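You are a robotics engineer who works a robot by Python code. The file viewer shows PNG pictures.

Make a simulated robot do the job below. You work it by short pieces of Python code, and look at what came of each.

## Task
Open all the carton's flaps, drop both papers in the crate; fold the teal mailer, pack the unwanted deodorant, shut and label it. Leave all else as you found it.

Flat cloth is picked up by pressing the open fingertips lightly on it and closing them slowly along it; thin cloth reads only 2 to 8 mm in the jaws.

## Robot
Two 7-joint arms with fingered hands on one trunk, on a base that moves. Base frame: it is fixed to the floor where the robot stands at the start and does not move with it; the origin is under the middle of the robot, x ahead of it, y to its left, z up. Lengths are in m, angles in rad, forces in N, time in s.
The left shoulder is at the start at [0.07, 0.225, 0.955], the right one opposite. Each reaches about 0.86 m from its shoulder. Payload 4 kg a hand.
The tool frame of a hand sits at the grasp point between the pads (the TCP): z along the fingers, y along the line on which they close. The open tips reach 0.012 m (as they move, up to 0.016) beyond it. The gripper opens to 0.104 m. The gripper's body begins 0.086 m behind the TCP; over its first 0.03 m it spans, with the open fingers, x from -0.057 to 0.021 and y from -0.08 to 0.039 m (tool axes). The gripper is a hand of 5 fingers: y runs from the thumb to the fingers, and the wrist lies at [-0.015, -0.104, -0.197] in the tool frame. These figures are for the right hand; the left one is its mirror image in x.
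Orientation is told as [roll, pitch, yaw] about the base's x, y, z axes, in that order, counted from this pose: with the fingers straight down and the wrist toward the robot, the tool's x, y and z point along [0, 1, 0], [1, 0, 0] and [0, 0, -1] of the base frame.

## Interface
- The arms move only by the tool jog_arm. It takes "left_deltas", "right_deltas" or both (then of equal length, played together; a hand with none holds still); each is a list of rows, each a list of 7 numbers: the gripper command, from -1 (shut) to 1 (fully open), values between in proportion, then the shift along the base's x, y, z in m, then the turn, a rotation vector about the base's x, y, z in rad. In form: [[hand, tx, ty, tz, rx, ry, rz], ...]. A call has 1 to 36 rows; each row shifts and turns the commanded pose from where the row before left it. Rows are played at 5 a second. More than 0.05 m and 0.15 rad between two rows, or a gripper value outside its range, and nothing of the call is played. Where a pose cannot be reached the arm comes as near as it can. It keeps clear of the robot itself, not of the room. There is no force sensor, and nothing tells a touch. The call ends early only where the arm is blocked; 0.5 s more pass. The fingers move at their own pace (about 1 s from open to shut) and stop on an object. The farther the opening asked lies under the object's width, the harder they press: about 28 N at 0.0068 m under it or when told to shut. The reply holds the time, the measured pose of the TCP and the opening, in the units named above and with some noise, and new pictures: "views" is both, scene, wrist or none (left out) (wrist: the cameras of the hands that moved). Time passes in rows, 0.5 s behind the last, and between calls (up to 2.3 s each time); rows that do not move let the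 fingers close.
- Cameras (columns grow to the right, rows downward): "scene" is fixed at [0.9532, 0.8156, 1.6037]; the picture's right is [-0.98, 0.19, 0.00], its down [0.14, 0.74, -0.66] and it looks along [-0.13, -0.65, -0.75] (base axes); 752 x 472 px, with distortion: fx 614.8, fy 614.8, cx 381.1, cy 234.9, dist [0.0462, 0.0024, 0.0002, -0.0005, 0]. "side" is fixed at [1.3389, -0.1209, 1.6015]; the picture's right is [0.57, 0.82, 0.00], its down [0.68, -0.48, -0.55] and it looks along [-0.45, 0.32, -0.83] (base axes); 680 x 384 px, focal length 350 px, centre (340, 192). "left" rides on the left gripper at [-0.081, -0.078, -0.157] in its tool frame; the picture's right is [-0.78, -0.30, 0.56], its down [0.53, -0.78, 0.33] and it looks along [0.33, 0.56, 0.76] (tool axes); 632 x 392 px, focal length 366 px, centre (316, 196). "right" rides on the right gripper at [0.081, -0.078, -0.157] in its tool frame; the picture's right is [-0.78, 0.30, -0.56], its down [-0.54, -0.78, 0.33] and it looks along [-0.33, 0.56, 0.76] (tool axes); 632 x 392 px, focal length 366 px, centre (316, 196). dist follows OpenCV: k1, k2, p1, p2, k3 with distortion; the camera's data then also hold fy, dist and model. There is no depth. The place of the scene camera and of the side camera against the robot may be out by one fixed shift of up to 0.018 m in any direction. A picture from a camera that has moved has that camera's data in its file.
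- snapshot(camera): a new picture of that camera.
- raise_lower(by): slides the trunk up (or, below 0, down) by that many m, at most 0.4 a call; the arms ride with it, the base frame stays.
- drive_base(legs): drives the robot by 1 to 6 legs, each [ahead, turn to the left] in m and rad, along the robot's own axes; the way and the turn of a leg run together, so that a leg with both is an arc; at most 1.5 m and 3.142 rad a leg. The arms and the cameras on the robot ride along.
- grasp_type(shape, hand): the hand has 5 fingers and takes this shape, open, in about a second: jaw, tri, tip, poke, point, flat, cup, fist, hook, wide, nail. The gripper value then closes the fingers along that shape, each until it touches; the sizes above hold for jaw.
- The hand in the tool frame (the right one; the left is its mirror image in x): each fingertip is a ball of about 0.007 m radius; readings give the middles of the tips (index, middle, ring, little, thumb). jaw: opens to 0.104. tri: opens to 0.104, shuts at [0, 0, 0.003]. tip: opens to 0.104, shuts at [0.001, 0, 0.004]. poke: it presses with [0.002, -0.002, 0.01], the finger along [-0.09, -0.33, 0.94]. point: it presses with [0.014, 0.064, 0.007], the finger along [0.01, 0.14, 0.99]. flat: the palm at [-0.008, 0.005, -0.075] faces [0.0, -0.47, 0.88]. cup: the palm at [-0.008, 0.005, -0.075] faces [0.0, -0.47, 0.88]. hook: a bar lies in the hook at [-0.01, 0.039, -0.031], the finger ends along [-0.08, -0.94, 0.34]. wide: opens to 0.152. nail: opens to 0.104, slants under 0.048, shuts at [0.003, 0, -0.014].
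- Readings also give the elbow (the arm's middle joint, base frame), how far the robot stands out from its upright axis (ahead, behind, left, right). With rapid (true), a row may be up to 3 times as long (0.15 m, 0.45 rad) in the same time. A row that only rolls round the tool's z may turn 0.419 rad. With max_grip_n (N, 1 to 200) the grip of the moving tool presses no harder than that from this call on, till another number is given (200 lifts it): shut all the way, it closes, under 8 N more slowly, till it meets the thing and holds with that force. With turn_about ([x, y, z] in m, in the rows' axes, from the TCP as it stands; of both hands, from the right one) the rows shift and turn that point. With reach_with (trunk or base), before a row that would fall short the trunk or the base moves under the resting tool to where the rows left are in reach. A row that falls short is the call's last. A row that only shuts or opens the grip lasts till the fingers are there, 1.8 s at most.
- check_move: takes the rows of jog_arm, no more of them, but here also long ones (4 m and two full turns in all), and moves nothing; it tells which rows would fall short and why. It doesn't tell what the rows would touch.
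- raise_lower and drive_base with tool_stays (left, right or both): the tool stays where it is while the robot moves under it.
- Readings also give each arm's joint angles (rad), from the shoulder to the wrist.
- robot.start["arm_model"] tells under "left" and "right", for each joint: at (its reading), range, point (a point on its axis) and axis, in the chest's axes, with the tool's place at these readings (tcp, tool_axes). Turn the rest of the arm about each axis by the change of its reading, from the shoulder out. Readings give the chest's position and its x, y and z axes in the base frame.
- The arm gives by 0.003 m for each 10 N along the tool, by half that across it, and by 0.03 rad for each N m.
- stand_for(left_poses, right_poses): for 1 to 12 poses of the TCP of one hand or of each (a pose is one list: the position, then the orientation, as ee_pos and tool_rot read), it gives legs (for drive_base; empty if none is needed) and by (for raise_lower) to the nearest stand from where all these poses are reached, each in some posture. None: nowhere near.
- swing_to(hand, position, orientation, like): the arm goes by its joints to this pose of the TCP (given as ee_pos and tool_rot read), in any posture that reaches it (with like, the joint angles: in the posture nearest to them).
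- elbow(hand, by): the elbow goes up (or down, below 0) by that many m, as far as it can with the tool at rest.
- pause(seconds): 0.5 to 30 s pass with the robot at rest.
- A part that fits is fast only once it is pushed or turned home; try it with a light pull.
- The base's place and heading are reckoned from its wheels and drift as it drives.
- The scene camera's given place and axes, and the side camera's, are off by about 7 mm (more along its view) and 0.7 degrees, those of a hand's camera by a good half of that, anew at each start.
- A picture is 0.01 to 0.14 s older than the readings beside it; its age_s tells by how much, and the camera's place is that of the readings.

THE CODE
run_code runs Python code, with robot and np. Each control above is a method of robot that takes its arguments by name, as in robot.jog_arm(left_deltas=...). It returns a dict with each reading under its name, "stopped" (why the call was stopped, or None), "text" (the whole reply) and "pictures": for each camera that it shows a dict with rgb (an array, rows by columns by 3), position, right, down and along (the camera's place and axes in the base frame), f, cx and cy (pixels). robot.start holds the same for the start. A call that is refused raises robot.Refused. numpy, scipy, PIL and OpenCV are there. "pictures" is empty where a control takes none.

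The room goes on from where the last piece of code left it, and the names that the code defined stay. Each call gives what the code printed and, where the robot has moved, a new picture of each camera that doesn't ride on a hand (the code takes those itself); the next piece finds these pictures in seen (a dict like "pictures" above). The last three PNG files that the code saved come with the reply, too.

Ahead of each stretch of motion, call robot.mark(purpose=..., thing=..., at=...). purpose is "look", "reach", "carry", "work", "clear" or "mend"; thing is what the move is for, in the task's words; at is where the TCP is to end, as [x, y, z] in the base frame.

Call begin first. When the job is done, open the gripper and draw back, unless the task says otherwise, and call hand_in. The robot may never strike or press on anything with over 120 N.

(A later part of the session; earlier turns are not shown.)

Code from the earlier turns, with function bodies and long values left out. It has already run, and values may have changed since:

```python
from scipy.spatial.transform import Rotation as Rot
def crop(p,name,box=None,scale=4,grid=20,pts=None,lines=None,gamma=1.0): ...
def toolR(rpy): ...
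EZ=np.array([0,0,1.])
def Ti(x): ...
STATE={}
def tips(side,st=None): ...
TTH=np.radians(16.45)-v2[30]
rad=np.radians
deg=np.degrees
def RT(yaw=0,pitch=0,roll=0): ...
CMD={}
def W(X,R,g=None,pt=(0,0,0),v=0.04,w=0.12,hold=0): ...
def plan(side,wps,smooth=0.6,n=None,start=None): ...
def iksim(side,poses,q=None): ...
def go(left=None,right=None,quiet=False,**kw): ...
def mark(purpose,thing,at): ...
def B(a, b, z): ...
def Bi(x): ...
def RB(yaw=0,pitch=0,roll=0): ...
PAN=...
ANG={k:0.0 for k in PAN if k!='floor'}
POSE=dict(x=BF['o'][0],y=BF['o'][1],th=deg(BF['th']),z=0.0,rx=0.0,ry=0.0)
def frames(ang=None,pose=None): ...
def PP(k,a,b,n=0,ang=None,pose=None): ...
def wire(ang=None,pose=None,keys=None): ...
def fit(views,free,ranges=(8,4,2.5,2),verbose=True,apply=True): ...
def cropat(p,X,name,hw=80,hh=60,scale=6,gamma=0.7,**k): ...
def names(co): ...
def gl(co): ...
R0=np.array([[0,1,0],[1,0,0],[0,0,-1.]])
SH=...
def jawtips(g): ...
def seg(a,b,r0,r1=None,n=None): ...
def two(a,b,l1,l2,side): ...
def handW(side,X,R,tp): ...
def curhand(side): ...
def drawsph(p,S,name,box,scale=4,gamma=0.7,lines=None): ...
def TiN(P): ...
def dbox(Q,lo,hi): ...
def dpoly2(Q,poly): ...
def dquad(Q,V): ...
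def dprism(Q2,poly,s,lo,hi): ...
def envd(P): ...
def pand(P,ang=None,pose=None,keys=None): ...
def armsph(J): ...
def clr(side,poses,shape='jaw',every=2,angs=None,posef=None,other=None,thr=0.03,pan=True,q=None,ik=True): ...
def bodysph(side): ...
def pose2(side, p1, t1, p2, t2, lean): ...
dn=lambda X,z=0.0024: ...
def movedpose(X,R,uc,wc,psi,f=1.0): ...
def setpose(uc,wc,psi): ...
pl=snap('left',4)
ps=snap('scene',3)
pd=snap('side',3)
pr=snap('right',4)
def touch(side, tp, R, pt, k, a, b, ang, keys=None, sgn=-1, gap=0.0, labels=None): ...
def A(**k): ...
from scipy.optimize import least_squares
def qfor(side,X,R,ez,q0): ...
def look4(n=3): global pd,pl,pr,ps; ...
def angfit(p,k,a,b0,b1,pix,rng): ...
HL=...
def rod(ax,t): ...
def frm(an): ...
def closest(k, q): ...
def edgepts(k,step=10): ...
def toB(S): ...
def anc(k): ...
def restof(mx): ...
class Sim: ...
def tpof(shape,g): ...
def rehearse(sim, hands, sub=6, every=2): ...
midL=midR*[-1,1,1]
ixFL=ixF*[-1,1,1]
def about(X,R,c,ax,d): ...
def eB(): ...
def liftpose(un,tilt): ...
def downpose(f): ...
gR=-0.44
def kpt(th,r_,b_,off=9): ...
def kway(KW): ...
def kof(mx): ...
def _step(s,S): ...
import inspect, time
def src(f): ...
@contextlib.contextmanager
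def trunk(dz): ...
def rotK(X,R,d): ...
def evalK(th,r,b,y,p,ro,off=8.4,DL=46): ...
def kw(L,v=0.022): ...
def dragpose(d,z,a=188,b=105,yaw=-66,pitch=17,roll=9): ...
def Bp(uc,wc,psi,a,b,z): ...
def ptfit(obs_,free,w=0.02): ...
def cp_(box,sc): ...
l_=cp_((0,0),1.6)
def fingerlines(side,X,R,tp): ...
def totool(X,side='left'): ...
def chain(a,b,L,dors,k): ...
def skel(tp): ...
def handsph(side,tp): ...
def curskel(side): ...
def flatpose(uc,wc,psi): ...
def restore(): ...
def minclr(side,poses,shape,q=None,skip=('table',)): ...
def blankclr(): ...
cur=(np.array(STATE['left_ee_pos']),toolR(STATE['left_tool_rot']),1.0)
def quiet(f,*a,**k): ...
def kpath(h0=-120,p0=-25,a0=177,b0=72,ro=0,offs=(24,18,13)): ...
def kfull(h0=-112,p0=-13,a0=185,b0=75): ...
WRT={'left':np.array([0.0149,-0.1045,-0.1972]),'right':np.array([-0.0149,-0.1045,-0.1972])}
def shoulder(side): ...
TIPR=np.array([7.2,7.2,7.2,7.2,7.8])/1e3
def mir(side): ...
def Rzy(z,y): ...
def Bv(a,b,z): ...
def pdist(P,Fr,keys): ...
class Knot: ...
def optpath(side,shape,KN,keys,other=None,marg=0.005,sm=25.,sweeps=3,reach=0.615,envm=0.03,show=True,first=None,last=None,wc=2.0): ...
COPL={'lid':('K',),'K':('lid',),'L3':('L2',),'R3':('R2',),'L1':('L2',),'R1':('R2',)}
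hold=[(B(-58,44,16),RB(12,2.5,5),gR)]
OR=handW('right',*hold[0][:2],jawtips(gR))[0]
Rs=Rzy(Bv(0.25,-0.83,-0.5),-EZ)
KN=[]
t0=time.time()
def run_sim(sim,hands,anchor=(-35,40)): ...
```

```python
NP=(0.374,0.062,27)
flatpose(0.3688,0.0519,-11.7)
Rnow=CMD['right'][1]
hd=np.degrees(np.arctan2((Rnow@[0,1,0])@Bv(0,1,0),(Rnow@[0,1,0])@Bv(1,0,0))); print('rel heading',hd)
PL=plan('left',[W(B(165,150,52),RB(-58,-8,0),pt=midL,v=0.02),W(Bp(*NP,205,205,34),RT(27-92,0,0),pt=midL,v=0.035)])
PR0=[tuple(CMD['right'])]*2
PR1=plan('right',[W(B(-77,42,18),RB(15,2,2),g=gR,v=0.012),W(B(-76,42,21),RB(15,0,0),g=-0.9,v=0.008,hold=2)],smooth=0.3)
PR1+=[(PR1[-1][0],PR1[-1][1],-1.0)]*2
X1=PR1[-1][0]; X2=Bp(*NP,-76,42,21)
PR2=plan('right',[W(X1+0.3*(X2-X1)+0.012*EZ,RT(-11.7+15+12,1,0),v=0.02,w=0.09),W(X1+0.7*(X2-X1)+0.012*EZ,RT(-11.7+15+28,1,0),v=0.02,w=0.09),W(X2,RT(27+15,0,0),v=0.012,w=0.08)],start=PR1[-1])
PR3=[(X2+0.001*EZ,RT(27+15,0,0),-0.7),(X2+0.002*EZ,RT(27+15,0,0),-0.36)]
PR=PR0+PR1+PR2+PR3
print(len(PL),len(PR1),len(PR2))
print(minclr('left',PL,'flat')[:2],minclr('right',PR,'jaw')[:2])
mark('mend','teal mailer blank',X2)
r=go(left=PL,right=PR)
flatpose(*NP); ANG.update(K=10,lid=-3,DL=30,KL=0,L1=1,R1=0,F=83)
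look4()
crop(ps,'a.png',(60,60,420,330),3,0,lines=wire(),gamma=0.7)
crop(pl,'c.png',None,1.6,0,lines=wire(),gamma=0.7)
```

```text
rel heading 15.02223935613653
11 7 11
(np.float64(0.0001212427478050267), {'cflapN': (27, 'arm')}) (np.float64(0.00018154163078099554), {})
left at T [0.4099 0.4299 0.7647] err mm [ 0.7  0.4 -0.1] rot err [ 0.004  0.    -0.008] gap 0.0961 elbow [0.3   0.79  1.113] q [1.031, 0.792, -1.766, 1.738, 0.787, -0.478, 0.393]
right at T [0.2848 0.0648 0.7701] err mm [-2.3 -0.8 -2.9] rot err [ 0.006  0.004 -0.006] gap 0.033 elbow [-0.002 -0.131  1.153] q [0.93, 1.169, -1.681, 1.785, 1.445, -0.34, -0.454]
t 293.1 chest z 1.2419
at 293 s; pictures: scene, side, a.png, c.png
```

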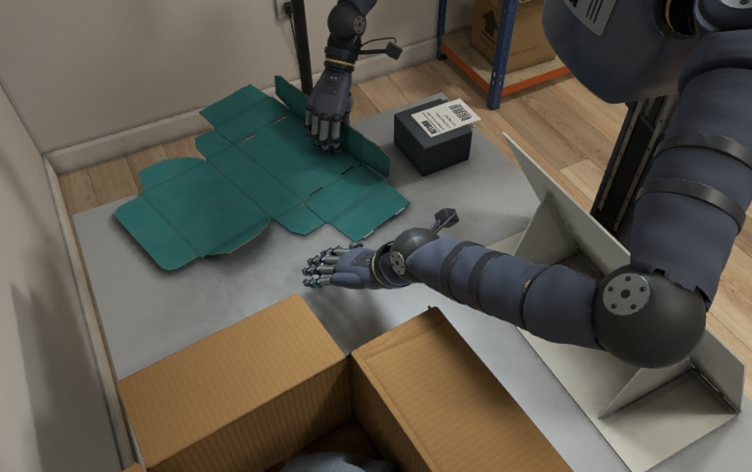

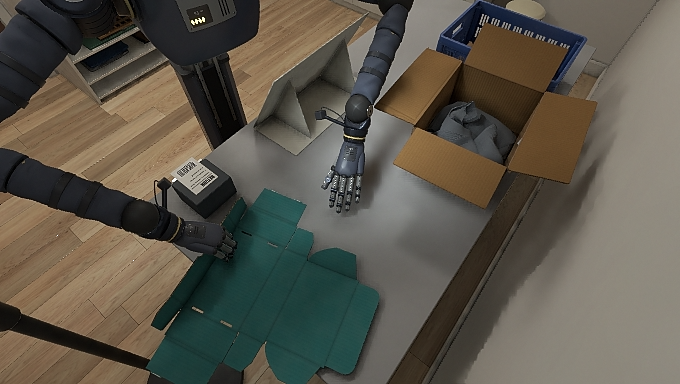

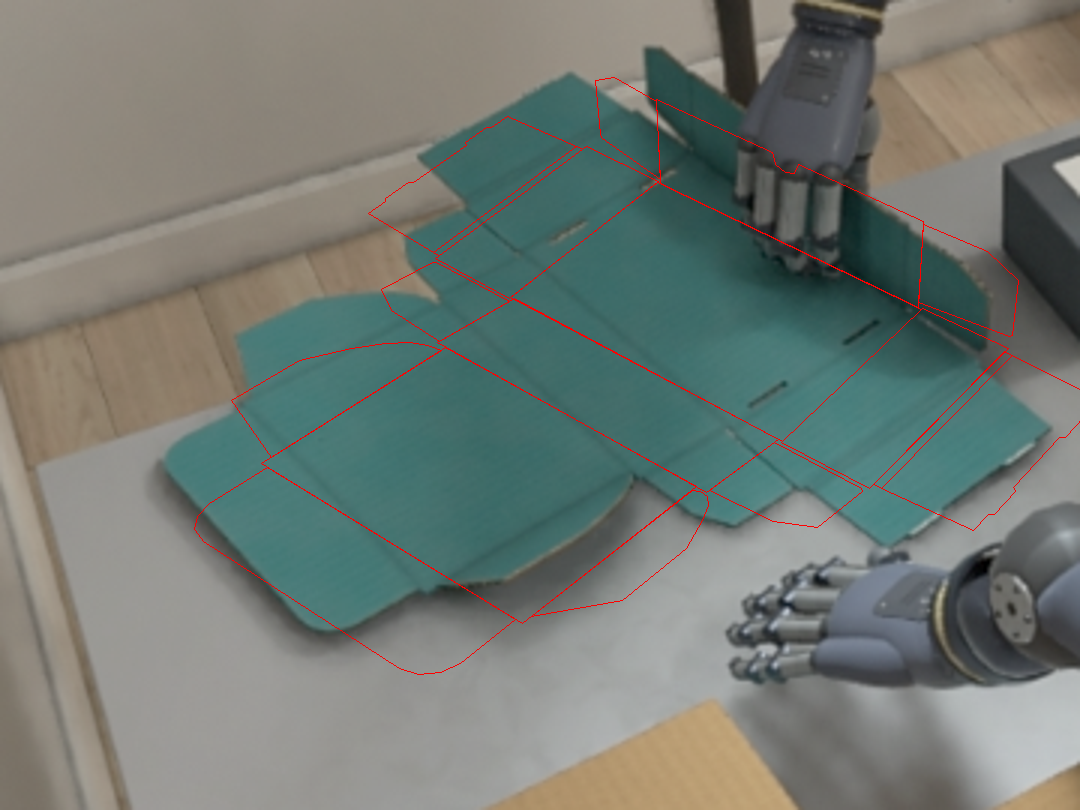

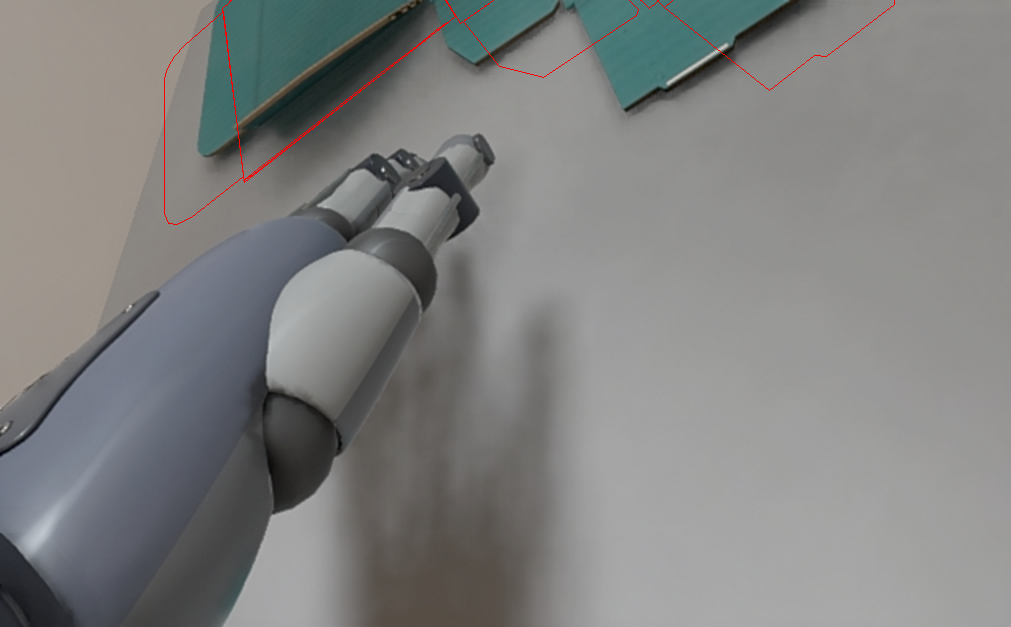

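```python
s_=cp_((60,60),3)
ob=[(ps,'L3',68,257,s_(886,545)),(ps,'L3',-68,257,s_(1052,428)),(ps,'R3',68,-257,s_(418,157)),(ps,'R3',-68,-257,s_(570,72)),(ps,'K',142,105,s_(636,476)),(ps,'DR',260,-164,s_(237,333)),(ps,'lid',287,105,s_(425,592)),(pl,'L3',68,257,l_(626,110))]
ptfit(ob,['x','y','th','K','lid'])
fit([ps,pd,pl,pr],['x','y','th','K','lid','DL','F','L1','KL','tuck'])
print('psi',POSE['th']-deg(TTH)); print([Bi(x).round(1) for x in tips('right')]);print([Bi(x).round(1) for x in tips('left')])
for k,a,b in [('K',142,105),('KL',124,183),('lid',190,105),('DL',208,164)]: print(k,a,b,Bi(PP(k,a,b)).round(0))
def rehear_k(h0,p0,a0,b0,offs):
    st,P2=kpath(h0,p0,a0,b0,offs=offs); P0a=plan('left',[W(st[0],st[1])])
    e,b,o=minclr('left',P0a+P2,'flat')
    sim=Sim(A(),['K','lid','DL','KL'],['K','lid','DL','KL'],mu=0.35); res,lg,txt=run_sim(sim,[('left',P2,'flat')])
    print(h0,p0,a0,b0,'err %.3f'%e,b,'Mz min %.2f DLmax %.0f K %.0f'%(lg[:,0].min(),max(r_['DL'] for r_ in res),res[-1]['K']),'thumb' in txt); return txt
for h0,p0,a0 in ((-100,-3,198),(-105,-3,192),(-105,0,192),(-110,0,186),(-110,3,186)):
    txt=rehear_k(h0,p0,a0,82,(25,20,15))
crop(ps,'a.png',(60,60,420,330),3,0,lines=wire(),gamma=0.7)
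```

```text
res [0.9 0.1 0.1 1.  0.6 1.8 0.7 1.  0.4 0.1 0.4 0.6 0.7 0.6 0.2 0.2]
{'x': 0.9319, 'y': -0.153, 'th': 31.7997, 'K': -2.4326, 'lid': 6.7184}
n {'F': 43, 'FL': 32, 'FR': 43, 'KL': 60, 'KR': 36, 'L1': 2, 'R1': 10, 'L3': 90, 'R3': 62, 'lid': 12, 'DL': 80, 'DR': 49, 'tuck': 137, 'K': 1} med res 0.3
{'x': 0.9325, 'y': -0.1512, 'th': 31.8, 'K': 3.4, 'lid': -1.4, 'DL': 34.9, 'F': 83.7, 'L1': 1.9, 'KL': 0.4, 'tuck': 0.1} centre T [0.3697 0.044  0.    ]
psi 15.071374749168001
[array([-58.7,  57.9,  16.8]), array([-50.1,  43.1,  15.6]), array([-43.3,  28.7,  20.9]), array([-35.2,  15.9,  31. ]), array([-98. ,  31.1,  16.7])]
[array([142.7, 265.5,  39.1]), array([165.9, 259.5,  34.4]), array([187.1, 271.6,  38.7]), array([206.1, 296.9,  49.4]), array([109.2, 299.1,  62.2])]
K 142 105 [142. 105.   5.]
KL 124 183 [124. 183.   5.]
lid 190 105 [190. 105.   7.]
DL 208 164 [207. 153.  41.]
-100 -3 198 82 err 0.000 {'cflapR': (20, 'wrist'), 'cflapN': (28, 'arm')} Mz min -0.75 DLmax 43 K 99 True
-105 -3 192 82 err 0.000 {'cflapR': (17, 'wrist'), 'cflapN': (28, 'arm')} Mz min -0.74 DLmax 43 K 99 False
-105 0 192 82 err 0.000 {'cflapR': (30, 'wrist'), 'cflapN': (28, 'arm')} Mz min -0.78 DLmax 46 K 99 False
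-110 0 186 82 err 0.000 {'cflapR': (28, 'arm'), 'cflapN': (28, 'arm')} Mz min -0.73 DLmax 46 K 99 False
-110 3 186 82 err 0.000 {'cflapR': (38, 'wrist'), 'cflapN': (29, 'arm')} Mz min -0.80 DLmax 49 K 99 False
at 293 s; pictures: a.png
```

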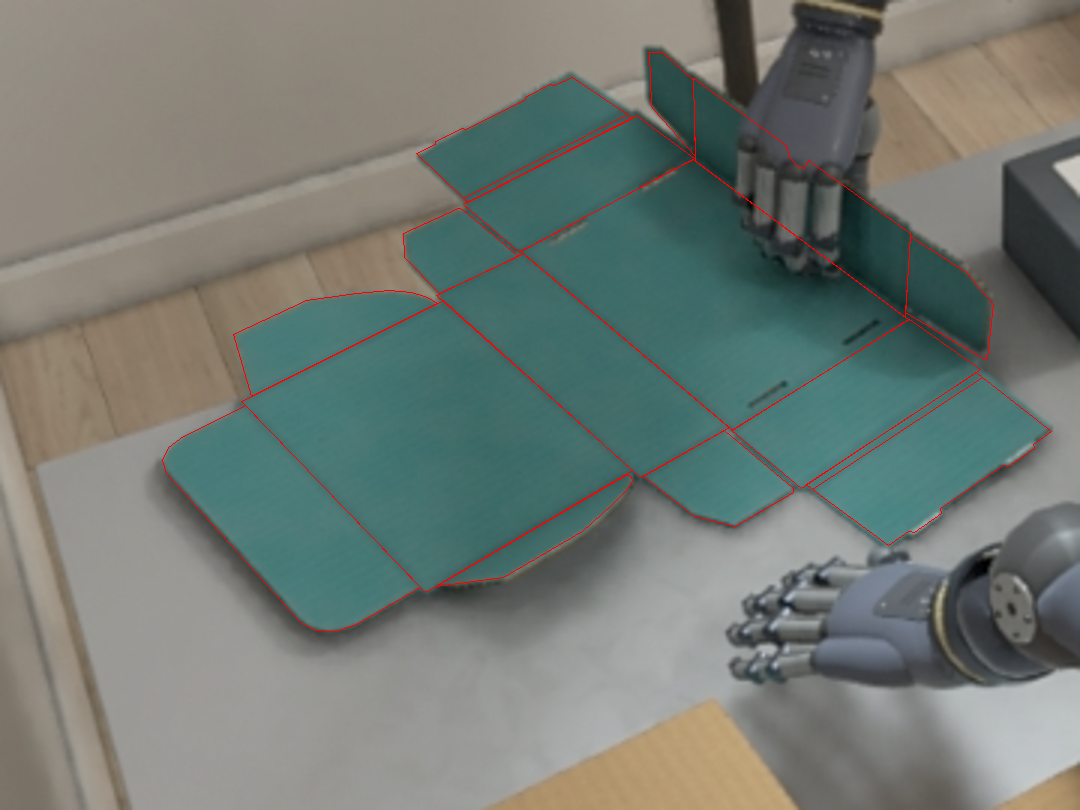

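```python
Rr_=RB(10,4,5)
PRs=plan('right',[W(B(-61,46,22),Rr_,g=-0.34,v=0.012,w=0.08),W(B(-63,46,2),Rr_,v=0.011)],smooth=0.3)
PL=plan('left',[W(B(199,182,16),RB(-94,4,0),pt=midL,v=0.02)])
print(minclr('left',PL,'flat')[:2]); clr('left',PL,'flat',every=2,thr=0.012,ik=False)
mark('reach','back wall of the teal mailer',PL[-1][0])
r=go(left=PL,right=PRs); gR=-0.34
look4(); ANG.update(K=8)
fit([ps,pd,pl,pr],['x','y','th','K','lid','DL','F','L1','KL','tuck'])
fit([ps,pd,pl,pr],['x','y','th','K','lid','DL','F','L1','ry','rx','z'],apply=False)
print('psi',POSE['th']-deg(TTH)); print([Bi(x).round(1) for x in tips('right')]);print([Bi(x).round(1) for x in tips('left')])
crop(ps,'a.png',(60,60,420,330),3,0,lines=wire(),gamma=0.7)
crop(pl,'c.png',None,1.6,0,lines=wire(),gamma=0.7)
```

```text
(np.float64(0.00011794709711955228), {'cflapR': (18, 'wrist'), 'cflapN': (28, 'arm')})
0 [0.411 0.428 0.765]  | 
2 [0.438 0.409 0.761]  | 
4 [0.471 0.385 0.756]  | 
6 [0.484 0.375 0.754]  | 
left at T [0.4834 0.3748 0.7552] err mm [-0.1 -0.3  0.9] rot err [0. 0. 0.] gap 0.0961 elbow [0.351 0.692 1.127] q [1.203, 0.475, -1.901, 1.251, 1.702, -0.468, -0.511]
right at T [0.2995 0.0735 0.7645] err mm [ 2.1  2.1 12.5] rot err [ 0.017 -0.03  -0.011] gap 0.0327 elbow [ 0.001 -0.125  1.134] q [0.831, 1.119, -1.559, 1.785, 1.0, -0.41, 0.237]
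t 295.9 chest z 1.2411
n {'F': 61, 'FL': 51, 'FR': 42, 'KL': 40, 'KR': 36, 'L1': 4, 'R1': 12, 'L3': 73, 'R3': 60, 'lid': 13, 'DL': 64, 'DR': 76, 'tuck': 139, 'floor': 15, 'K': 1} med res 0.3
{'x': 0.9328, 'y': -0.151, 'th': 31.9, 'K': 7.0, 'lid': -2.3, 'DL': 34.9, 'F': 85.1, 'L1': 1.8, 'KL': 1.8, 'tuck': 0.5} centre T [0.37   0.0441 0.    ]
n {'F': 62, 'FL': 53, 'FR': 45, 'KL': 40, 'KR': 36, 'L1': 4, 'R1': 11, 'L3': 64, 'R3': 61, 'lid': 17, 'DL': 71, 'DR': 76, 'tuck': 147, 'floor': 15, 'K': 1} med res 0.3
{'x': 0.9329, 'y': -0.1507, 'th': 31.8, 'K': 8.6, 'lid': -4.4, 'DL': 33.7, 'F': 84.0, 'L1': 1.8, 'ry': -0.2, 'rx': 0.3, 'z': -0.0014} centre T [0.3702 0.0443 0.    ]
psi 15.194908295865858
[array([-40. ,  56.3,   9.6]), array([-38.2,  38.7,   9.8]), array([-31.6,  24.2,  11.9]), array([-28.2,   8.9,  21.3]), array([-85.2,  42.8,  12. ])]
[array([176.8, 193.1,  23.1]), array([198. , 182.2,  17.8]), array([221.4, 188.6,  22.5]), array([245.8, 208. ,  34.6]), array([152.1, 232.1,  48.9])]
at 296 s; pictures: scene, side, a.png, c.png
```

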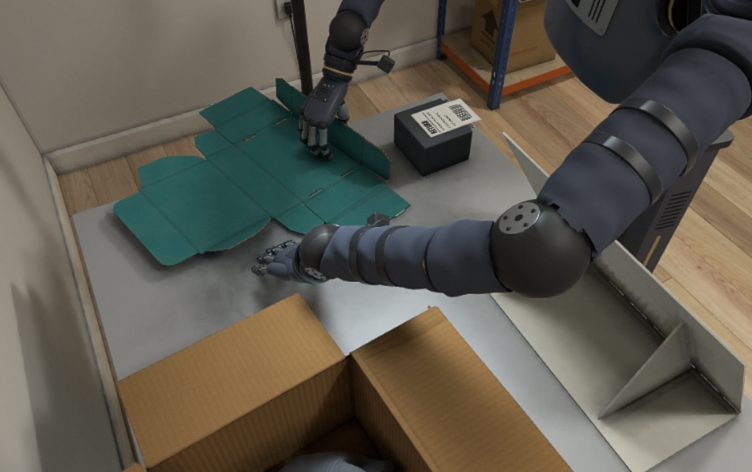

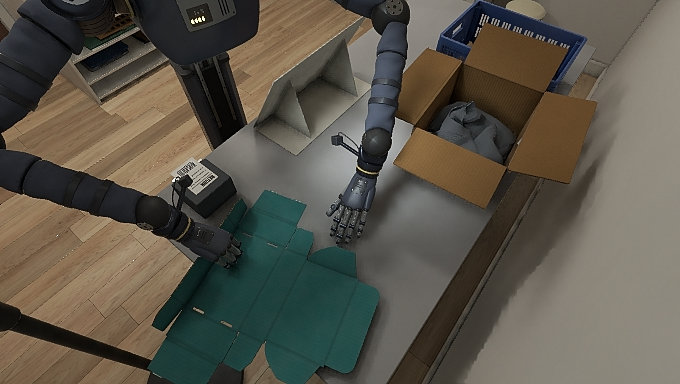

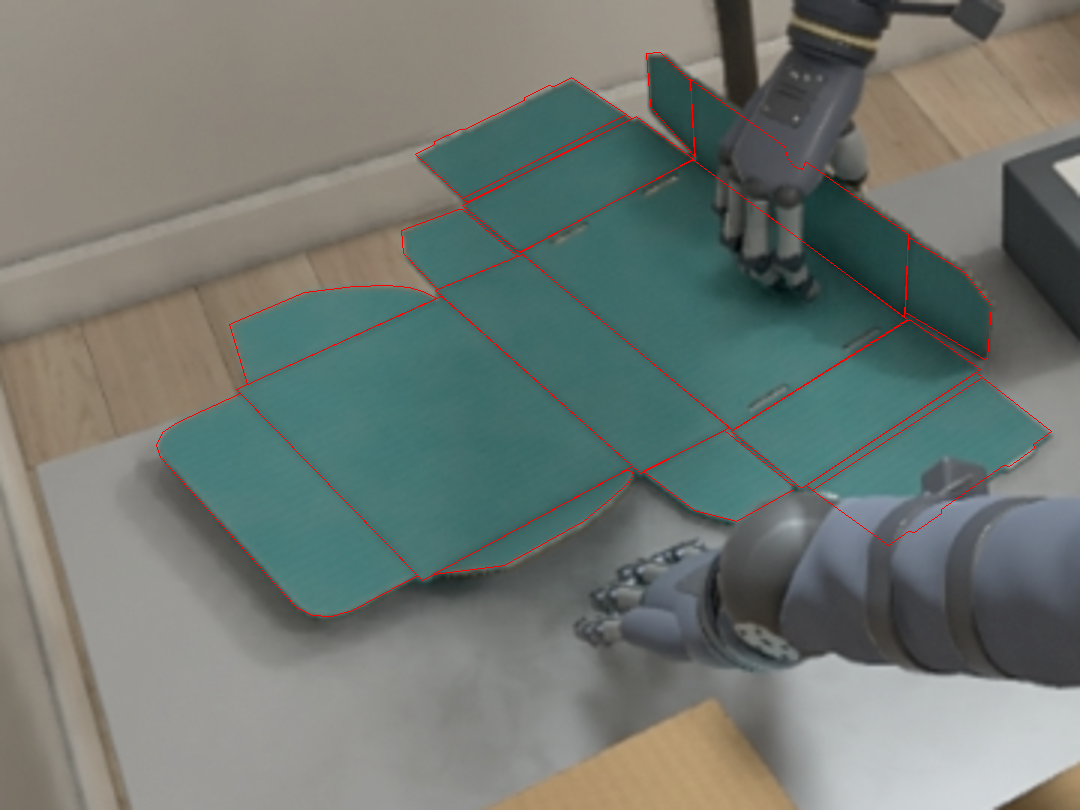

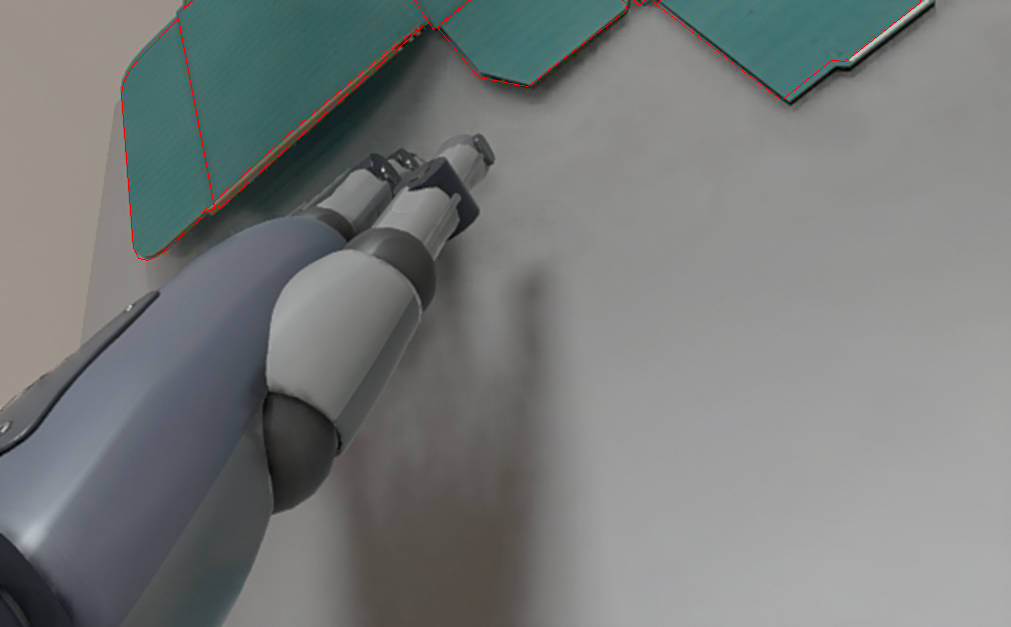

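```python
def mk(h1,p1,h2,p2,a2,b2,h3,p3,ro=0):
    IN=[W(B(197,140,10),RB(-96,3,0),pt=midL,v=0.02),W(B((197+a2)/2,112,9.3),RB(h1,p1,ro),pt=midL,v=0.016),W(B(a2,b2,9.3),RB(h2,p2,ro),pt=midL,v=0.013)]
    UP=[(30,96,90,h3,p3,ro,22),(45,92,88,h3,p3,ro,18),(62,87,88,h3,p3,0,13),(80,82,88,-110,-10,0,9),(100,78,90,-108,-5,0,9)]
    return plan('left',IN+kw(UP,0.02))
for prm in [(-102,-2,-108,-8,188,84,-112,-14),(-104,-4,-112,-10,186,84,-115,-16),(-100,-4,-105,-12,192,84,-110,-18),(-100,-6,-104,-14,194,82,-108,-20),(-102,-2,-108,-8,192,92,-112,-16),(-102,-4,-108,-10,200,86,-112,-16),(-102,-4,-108,-10,190,84,-112,-16,10)]:
    P2=mk(*prm); e,b,o=minclr('left',P2,'flat')
    sim=Sim(A(),['K','lid','DL','KL'],['K','lid','DL','KL'],mu=0.35); sim.mx={'K':25,'lid':5,'DL':68,'KL':0}; res,lg,txt=run_sim(sim,[('left',P2,'flat')])
    print(prm,'err %.3f'%e,b,'Mz min %.2f DLmax %.0f K %.0f'%(lg[:,0].min(),max(r_['DL'] for r_ in res),res[-1]['K']),'thumb' in txt)
```

```text
(-102, -2, -108, -8, 188, 84, -112, -14) err 0.008 {'cflapR': (15, 'arm')} Mz min -0.53 DLmax 40 K 99 False
(-104, -4, -112, -10, 186, 84, -115, -16) err 0.019 {'cflapR': (7, 'arm')} Mz min -0.48 DLmax 39 K 99 False
(-100, -4, -105, -12, 192, 84, -110, -18) err 0.008 {'cflapR': (2, 'arm')} Mz min -0.49 DLmax 39 K 99 False
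(-100, -6, -104, -14, 194, 82, -108, -20) err 0.006 {'guide': (36, 'arm'), 'cflapR': (-2, 'arm')} Mz min -0.46 DLmax 38 K 99 False
(-102, -2, -108, -8, 192, 92, -112, -16) err 0.009 {'cflapR': (9, 'arm')} Mz min -0.55 DLmax 40 K 99 False
(-102, -4, -108, -10, 200, 86, -112, -16) err 0.011 {'cflapR': (4, 'arm')} Mz min -0.45 DLmax 39 K 99 False
(-102, -4, -108, -10, 190, 84, -112, -16, 10) err 0.000 {'guide': (37, 'arm'), 'cflapR': (9, 'arm')} Mz min -0.51 DLmax 39 K 99 False
at 296 s; pictures: none, as the robot has not moved
```

```python
for prm in [(-100,0,-104,-5,194,83,-106,-10,5),(-100,0,-105,-4,193,83,-107,-8,8),(-99,0,-102,-5,197,83,-104,-10,4)]:
    P2=mk(*prm); e,b,o=minclr('left',P2,'flat')
    sim=Sim(A(),['K','lid','DL','KL'],['K','lid','DL','KL'],mu=0.35); sim.mx={'K':25,'lid':5,'DL':68,'KL':0}; res,lg,txt=run_sim(sim,[('left',P2,'flat')])
    print(prm,'err %.3f'%e,b,'Mz min %.2f DLmax %.0f K %.0f'%(lg[:,0].min(),max(r_['DL'] for r_ in res),res[-1]['K']),'thumb' in txt)
P2=mk(-100,0,-104,-5,194,83,-106,-10,5)
sim=Sim(A(),['K','lid','DL','KL'],['K','lid','DL','KL'],mu=0.35); sim.mx={'K':25,'lid':5,'DL':68,'KL':0}; res=rehearse(sim,[('left',P2,'flat')],every=1)
clr('left',P2,'flat',every=1,angs=res,thr=0.04)
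```

```text
(-100, 0, -104, -5, 194, 83, -106, -10, 5) err 0.000 {'cflapR': (18, 'wrist')} Mz min -0.63 DLmax 42 K 99 False
(-100, 0, -105, -4, 193, 83, -107, -8, 8) err 0.000 {'cflapR': (18, 'wrist')} Mz min -0.56 DLmax 43 K 99 False
(-99, 0, -102, -5, 197, 83, -104, -10, 4) err 0.000 {'cflapR': (18, 'wrist')} Mz min -0.60 DLmax 42 K 99 False
0 K 7 lid -2 DL 35 KL 2 | F [0 0 0] 
1 K 7 lid -2 DL 35 KL 2 | F [0 0 0] 
2 K 7 lid -2 DL 35 KL 2 | F [0 0 0] 
3 K 7 lid 0 DL 37 KL 2 | F [0 0 0] 
4 K 10 lid 1 DL 40 KL 2 | F [ 0 -1  0] DL/LmiddleP 0, DL/LmiddleM 0
5 K 13 lid 2 DL 42 KL 2 | F [ 0 -1  1] DL/LmiddleP 1, DL/LmiddleM 1
6 K 17 lid 3 DL 39 KL 2 | F [ 0 -2  1] DL/LmiddleP 1, DL/LmiddleM 2
7 K 23 lid 4 DL 36 KL 2 | F [-1 -2  2] lid/LindexM 1, DL/LindexM 1, DL/LmiddleP 1, DL/LmiddleM 1
8 K 33 lid 4 DL 35 KL 2 | F [-1 -2  2] lid/LindexM 2, DL/LindexM 2
9 K 43 lid 4 DL 35 KL 2 | F [-1 -2  2] lid/LindexM 2, DL/LindexM 2
10 K 53 lid 4 DL 35 KL 2 | F [-2 -1  2] lid/LindexM 1, DL/LindexM 1
11 K 63 lid 4 DL 35 KL 2 | F [-2  0  2] lid/LindexM 2, DL/LindexM 1
12 K 75 lid 3 DL 35 KL 2 | F [-3  0  1] lid/LindexM 1, lid/Lindex 3
13 K 88 lid 2 DL 35 KL 2 | F [-4  1  1] lid/Lindex 4
14 K 97 lid 2 DL 35 KL 2 | F [-5  1  0] lid/Lindex 5
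15 K 99 lid 2 DL 35 KL 2 | F [-5  1  0] lid/Lindex 5
rest {'K': 48, 'lid': 0, 'DL': 35, 'KL': 2}
0 [0.484 0.373 0.754] q [ 1.2   0.47 -1.9   1.24  1.71 -0.47 -0.52] | cflapR/wrist 18
1 [0.488 0.361 0.751] q [ 1.18  0.43 -1.87  1.19  1.74 -0.48 -0.57] | table/middle 7, cflapR/wrist 21
2 [0.494 0.343 0.748] q [ 1.16  0.38 -1.84  1.11  1.77 -0.5  -0.63] | table/middle 4, cflapR/wrist 26, DL/middleM 7
3 [0.501 0.327 0.744] q [ 1.13  0.33 -1.81  1.04  1.8  -0.5  -0.72] | table/middle 3, cflapR/wrist 31, DL/middleP 0
4 [0.509 0.312 0.74 ] q [ 1.1   0.29 -1.77  0.98  1.82 -0.5  -0.83] | table/middle 3, cflapR/wrist 33, DL/middleP -0
5 [0.515 0.299 0.736] q [ 1.06  0.25 -1.69  0.89  1.88 -0.52 -0.98] | table/middle 2, cflapR/arm 31, lid/middleM 1, DL/middleP -0
6 [0.521 0.286 0.733] q [ 1.02  0.2  -1.6   0.78  1.95 -0.56 -1.16] | table/middle 3, cflapR/arm 28, lid/middleM 0, DL/middleP -0
7 [0.524 0.273 0.735] q [ 0.99  0.16 -1.51  0.69  2.01 -0.61 -1.32] | cflapR/arm 26, lid/indexM 0, DL/middleP -0
8 [0.519 0.264 0.746] q [ 0.98  0.17 -1.48  0.73  2.03 -0.61 -1.35] | cflapR/arm 30, lid/indexM -0, DL/indexM -0
9 [0.509 0.259 0.76 ] q [ 1.01  0.21 -1.52  0.84  2.   -0.58 -1.25] | lid/indexM -0, DL/indexM -0
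10 [0.494 0.255 0.772] q [ 1.03  0.24 -1.56  0.93  1.99 -0.58 -1.15] | lid/indexM -0, DL/indexM -0
11 [0.479 0.25  0.781] q [ 1.05  0.25 -1.58  0.98  1.99 -0.59 -1.1 ] | lid/indexM -0, DL/indexM 0
12 [0.464 0.245 0.787] q [ 1.07  0.26 -1.61  1.04  1.97 -0.59 -1.06] | K/index 8, lid/index -0, DL/indexM 1
13 [0.446 0.242 0.792] q [ 1.12  0.27 -1.69  1.13  1.9  -0.55 -0.91] | K/index 5, lid/index -1, DL/indexM 4
14 [0.432 0.241 0.795] q [ 1.17  0.27 -1.78  1.21  1.82 -0.5  -0.74] | K/index 5, lid/index -1, DL/indexM 6
15 [0.43  0.241 0.796] q [ 1.18  0.27 -1.8   1.22  1.81 -0.49 -0.7 ] | K/index 5, lid/index -1, DL/indexM 6
at 296 s; pictures: none, as the robot has not moved
```

```python
P2=mk(-100,0,-105,-5,193,83,-107,-9,7)
mark('work','back wall of the teal mailer',P2[9][0])
r=go(left=P2[:10],right=[(CMD['right'][0]-0.002*EZ,CMD['right'][1],gR)])
look4(); ANG.update(K=43,lid=3)
fit([ps,pd,pl,pr],['x','y','th','K','lid','DL'],ranges=(14,8,4,2.5,2))
fit([ps,pd,pl,pr],['x','y','th','K','lid','DL','F','L1','ry','rx','z'],apply=False)
print('psi',POSE['th']-deg(TTH)); print([Bi(x).round(1) for x in tips('right')]);print([Bi(x).round(1) for x in tips('left')])
crop(ps,'a.png',(60,20,420,290),3,0,lines=wire(),gamma=0.7)
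crop(pl,'c.png',None,1.6,0,lines=wire(),gamma=0.7)
```

```text
left at T [0.5149 0.2617 0.7623] err mm [2.7 3.2 0.4] rot err [ 0.006 -0.001  0.003] gap 0.0961 elbow [0.327 0.609 1.074] q [1.023, 0.213, -1.552, 0.855, 1.969, -0.564, -1.22]
right at T [0.3013 0.0729 0.7662] err mm [ 4.   2.  16.2] rot err [ 0.013 -0.043 -0.011] gap 0.0363 elbow [-0.    -0.126  1.132] q [0.824, 1.121, -1.55, 1.789, 0.974, -0.408, 0.255]
t 298.5 chest z 1.2404
n {'F': 61, 'K': 2, 'FL': 49, 'FR': 46, 'KL': 20, 'KR': 38, 'L1': 7, 'R1': 11, 'L3': 62, 'R3': 63, 'lid': 41, 'DL': 51, 'DR': 87, 'tuck': 86, 'floor': 15} med res 0.38
{'x': 0.936, 'y': -0.1531, 'th': 28.2, 'K': 37.8, 'lid': 2.8, 'DL': 38.5} centre T [0.3725 0.0412 0.    ]
n {'F': 61, 'K': 2, 'FL': 47, 'FR': 46, 'KL': 15, 'KR': 36, 'L1': 6, 'R1': 12, 'L3': 61, 'R3': 62, 'lid': 45, 'DL': 50, 'DR': 87, 'tuck': 91, 'floor': 15} med res 0.3
{'x': 0.9365, 'y': -0.1526, 'th': 28.1, 'K': 36.9, 'lid': 2.9, 'DL': 39.6, 'F': 84.2, 'L1': 2.9, 'ry': -1.0, 'rx': -0.0, 'z': -0.001} centre T [0.3731 0.0415 0.    ]
psi 11.454361964866376
[array([-37.4,  57.5,  11.2]), array([-37.9,  40.4,  11.4]), array([-33.3,  24.5,  14.1]), array([-29. ,   9.4,  23.6]), array([-88. ,  39.5,  13.5])]
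[array([151.1, 103.2,  46.1]), array([168.3,  86. ,  50.5]), array([191.3,  91.6,  54.4]), array([217.7, 109.8,  64. ]), array([128.3, 149.4,  63.5])]
at 299 s; pictures: scene, side, a.png, c.png
```

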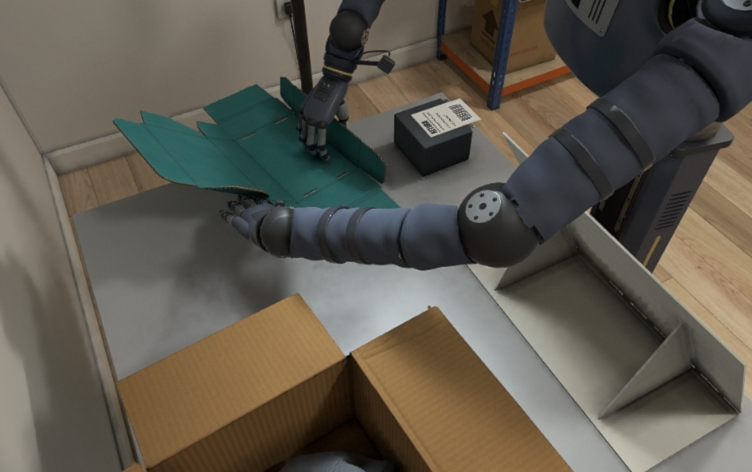

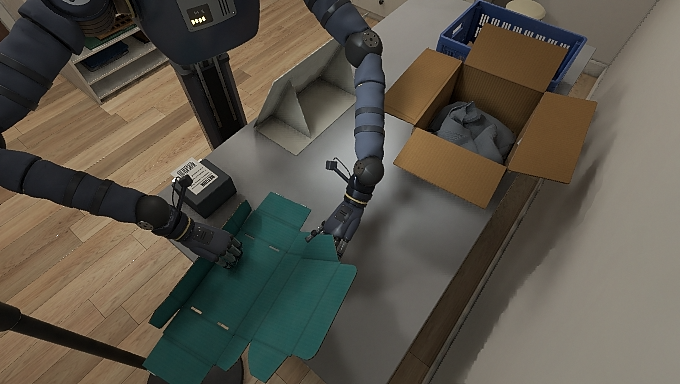

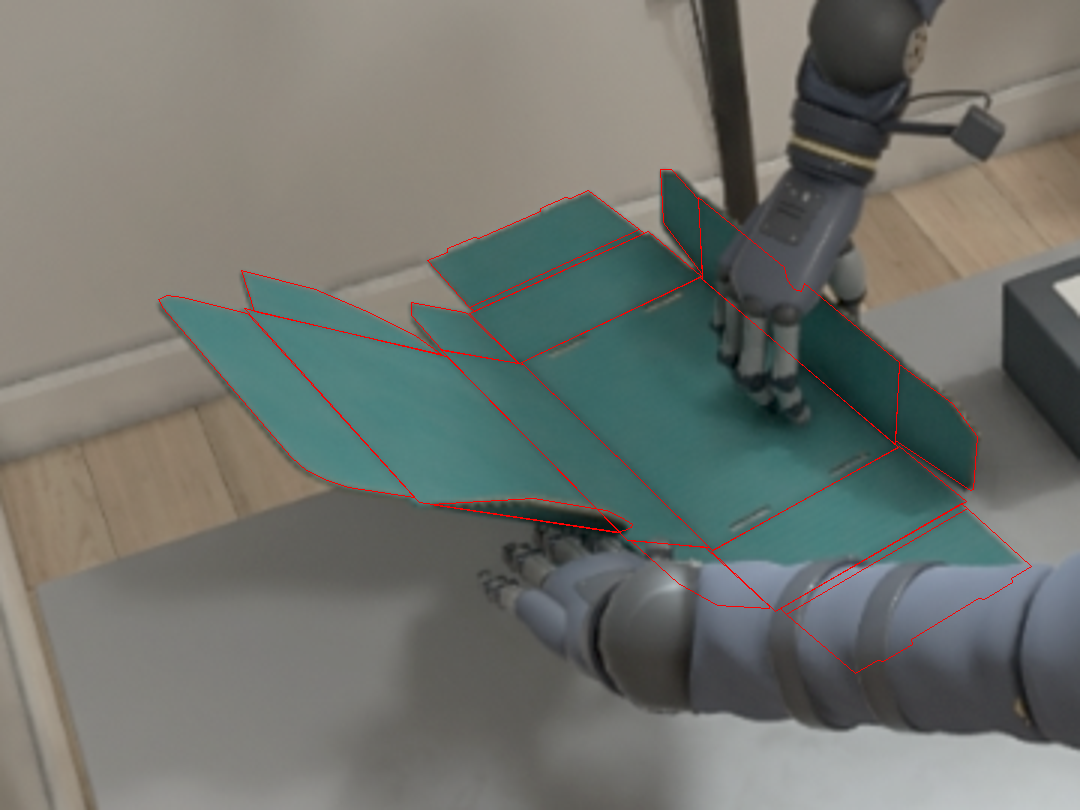

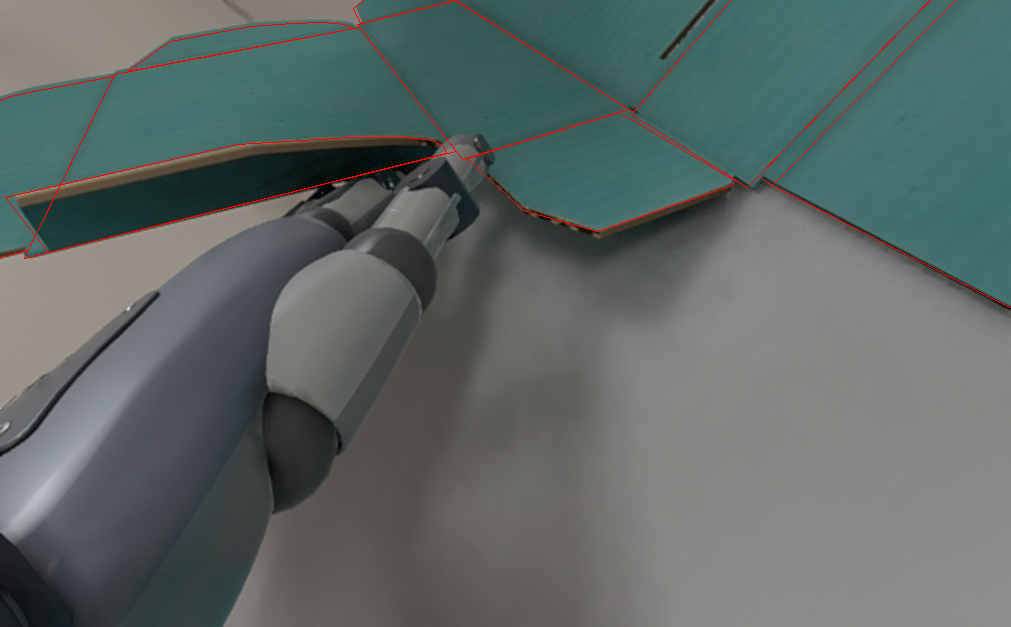

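```python
def meas(side): return (np.array(STATE[side+'_ee_pos']),toolR(STATE[side+'_tool_rot']),CMD[side][2])
def relang(R):
    Q=np.array([Bv(1,0,0),Bv(0,1,0),EZ])@R@R0.T; return Rot.from_matrix(Q).as_euler('ZYX',degrees=True).round(1)
print(relang(CMD['left'][1]),Bi(CMD['left'][0]+CMD['left'][1]@ixFL))
hold=[meas('right')]
def tryK(UP,show=False,v=0.018):
    P2=plan('left',kw(UP,v)); e,b,o=minclr('left',P2,'flat')
    sim=Sim(A(),['K','lid','DL','KL'],['K','lid','DL','KL','tuck'],mu=0.35); sim.rest.update(K=14,lid=-2,DL=35); sim.mx={'K':38,'lid':5,'DL':68,'KL':0}
    res,lg,txt=run_sim(sim,[('left',[meas('left')]+P2,'flat'),('right',hold,'jaw')])
    print('err %.3f'%e,b,'Mz %.2f %.2f DLmax %.0f K %.0f'%(lg[:,0].min(),lg[:,0].max(),max(r_['DL'] for r_ in res),res[-1]['K']),'thumb' in txt)
    if show: print(txt)
    return P2
UPa=[(54,90,100,-108,-13,12,16),(68,86,96,-112,-15,14,12),(84,82,88,-114,-12,10,9),(102,78,80,-112,-8,4,9),(120,76,70,-108,-2,0,9)]
UPb=[(54,90,99,-106,-14,6,17),(68,86,94,-110,-14,6,12),(84,82,88,-113,-11,4,9),(102,78,84,-112,-8,2,9),(120,76,78,-110,-2,0,9)]
Pa=tryK(UPa,True); Pb=tryK(UPb,True)
```

```text
[-103.3   -9.     6.3] [144.3802 101.5178  50.8756]
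err 0.000 {} Mz -0.76 0.09 DLmax 38 K 119 False
0 K 42 lid 2 DL 38 KL 2 | F [-6 -6  6] lid/Lindex 1, DL/LindexM 4, DL/Lindex 5
2 K 49 lid 4 DL 36 KL 2 | F [-2 -2  3] lid/Lindex 1, DL/LindexM 1, DL/Lindex 2
4 K 67 lid 4 DL 35 KL 2 | F [-3 -2  1] lid/LindexM 1, lid/Lindex 1, DL/LindexM 1, DL/Lindex 1
6 K 87 lid 2 DL 35 KL 2 | F [-4 -1  0] lid/Lindex 4
8 K 110 lid 2 DL 35 KL 2 | F [-5 -1 -2] lid/Lindex 5
10 K 119 lid 2 DL 35 KL 2 | F [-5 -1 -2] lid/Lindex 6
rest {'K': 59, 'lid': 0, 'DL': 35, 'KL': 2}

err 0.000 {'cflapR': (39, 'arm')} Mz -0.76 0.10 DLmax 38 K 119 False
0 K 42 lid 2 DL 38 KL 2 | F [-6 -6  6] lid/Lindex 1, DL/LindexM 4, DL/Lindex 5
2 K 49 lid 4 DL 35 KL 2 | F [-2 -3  3] lid/LindexM 1, lid/Lindex 1, DL/LindexM 1, DL/Lindex 1
4 K 67 lid 4 DL 35 KL 2 | F [-3 -1  1] lid/LindexM 1, lid/Lindex 1, DL/LindexM 1, DL/Lindex 1
6 K 88 lid 2 DL 35 KL 2 | F [-4 -1  0] lid/Lindex 4
8 K 111 lid 2 DL 35 KL 2 | F [-5 -1 -1] lid/Lindex 5
10 K 119 lid 2 DL 35 KL 2 | F [-5 -1 -2] lid/Lindex 5
rest {'K': 59, 'lid': 0, 'DL': 35, 'KL': 2}
at 299 s; pictures: none, as the robot has not moved
```

```python
UPa=[(54,95,100,-108,-13,12,17),(68,92,96,-112,-15,14,13),(84,87,88,-114,-12,10,9),(102,81,79,-112,-8,4,9),(121,77,68,-108,-2,0,9)]
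Pa=tryK(UPa)
mark('work','back wall of the teal mailer',Pa[-1][0])
r=go(left=Pa)
look4(); ANG.update(K=116,lid=2,DL=35)
fit([ps,pd,pl,pr],['x','y','th','K','lid','DL'],ranges=(14,8,4,2.5,2))
print('psi',POSE['th']-deg(TTH)); print([Bi(x).round(1) for x in tips('right')]);print([Bi(x).round(1) for x in tips('left')])
crop(ps,'a.png',(130,0,490,270),3,0,lines=wire(),gamma=0.7)
crop(pd,'b.png',(130,130,430,384),3,0,lines=wire(),gamma=0.7)
crop(pl,'c.png',None,1.6,0,lines=wire(),gamma=0.7)
```

```text
err 0.000 {} Mz -0.76 0.09 DLmax 38 K 120 False
left at T [0.423  0.2073 0.7948] err mm [ 0.5 -1.4  2.1] rot err [-0.002 -0.005 -0.003] gap 0.0003 elbow [0.35  0.58  1.114] q [1.183, 0.145, -1.785, 1.098, 1.813, -0.581, -0.745]
t 301.2 chest z 1.24
n {'floor': 95, 'F': 17, 'K': 79, 'L1': 32, 'R1': 34, 'L3': 57, 'R3': 60, 'lid': 4, 'DL': 31, 'DR': 40, 'tuck': 84, 'FR': 17, 'KL': 2, 'FL': 25, 'KR': 14} med res 0.4
{'x': 0.9367, 'y': -0.1516, 'th': 28.0, 'K': 119.1, 'lid': 3.6, 'DL': 35.9} centre T [0.3736 0.0424 0.    ]
psi 11.34965054588524
[array([-43.9,  55.3,  11.7]), array([-38.5,  38.3,  11.4]), array([-35. ,  23.1,  13.7]), array([-30.6,   8.1,  23.2]), array([-89.7,  38. ,  13.1])]
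[array([38. , 63.2, 77.2]), array([57.9, 47.4, 68.7]), array([81.7, 50.4, 72.8]), array([109.2,  65.7,  83. ]), array([ 25.6, 111.8,  94.5])]
at 301 s; pictures: scene, side, a.png, b.png, c.png
```

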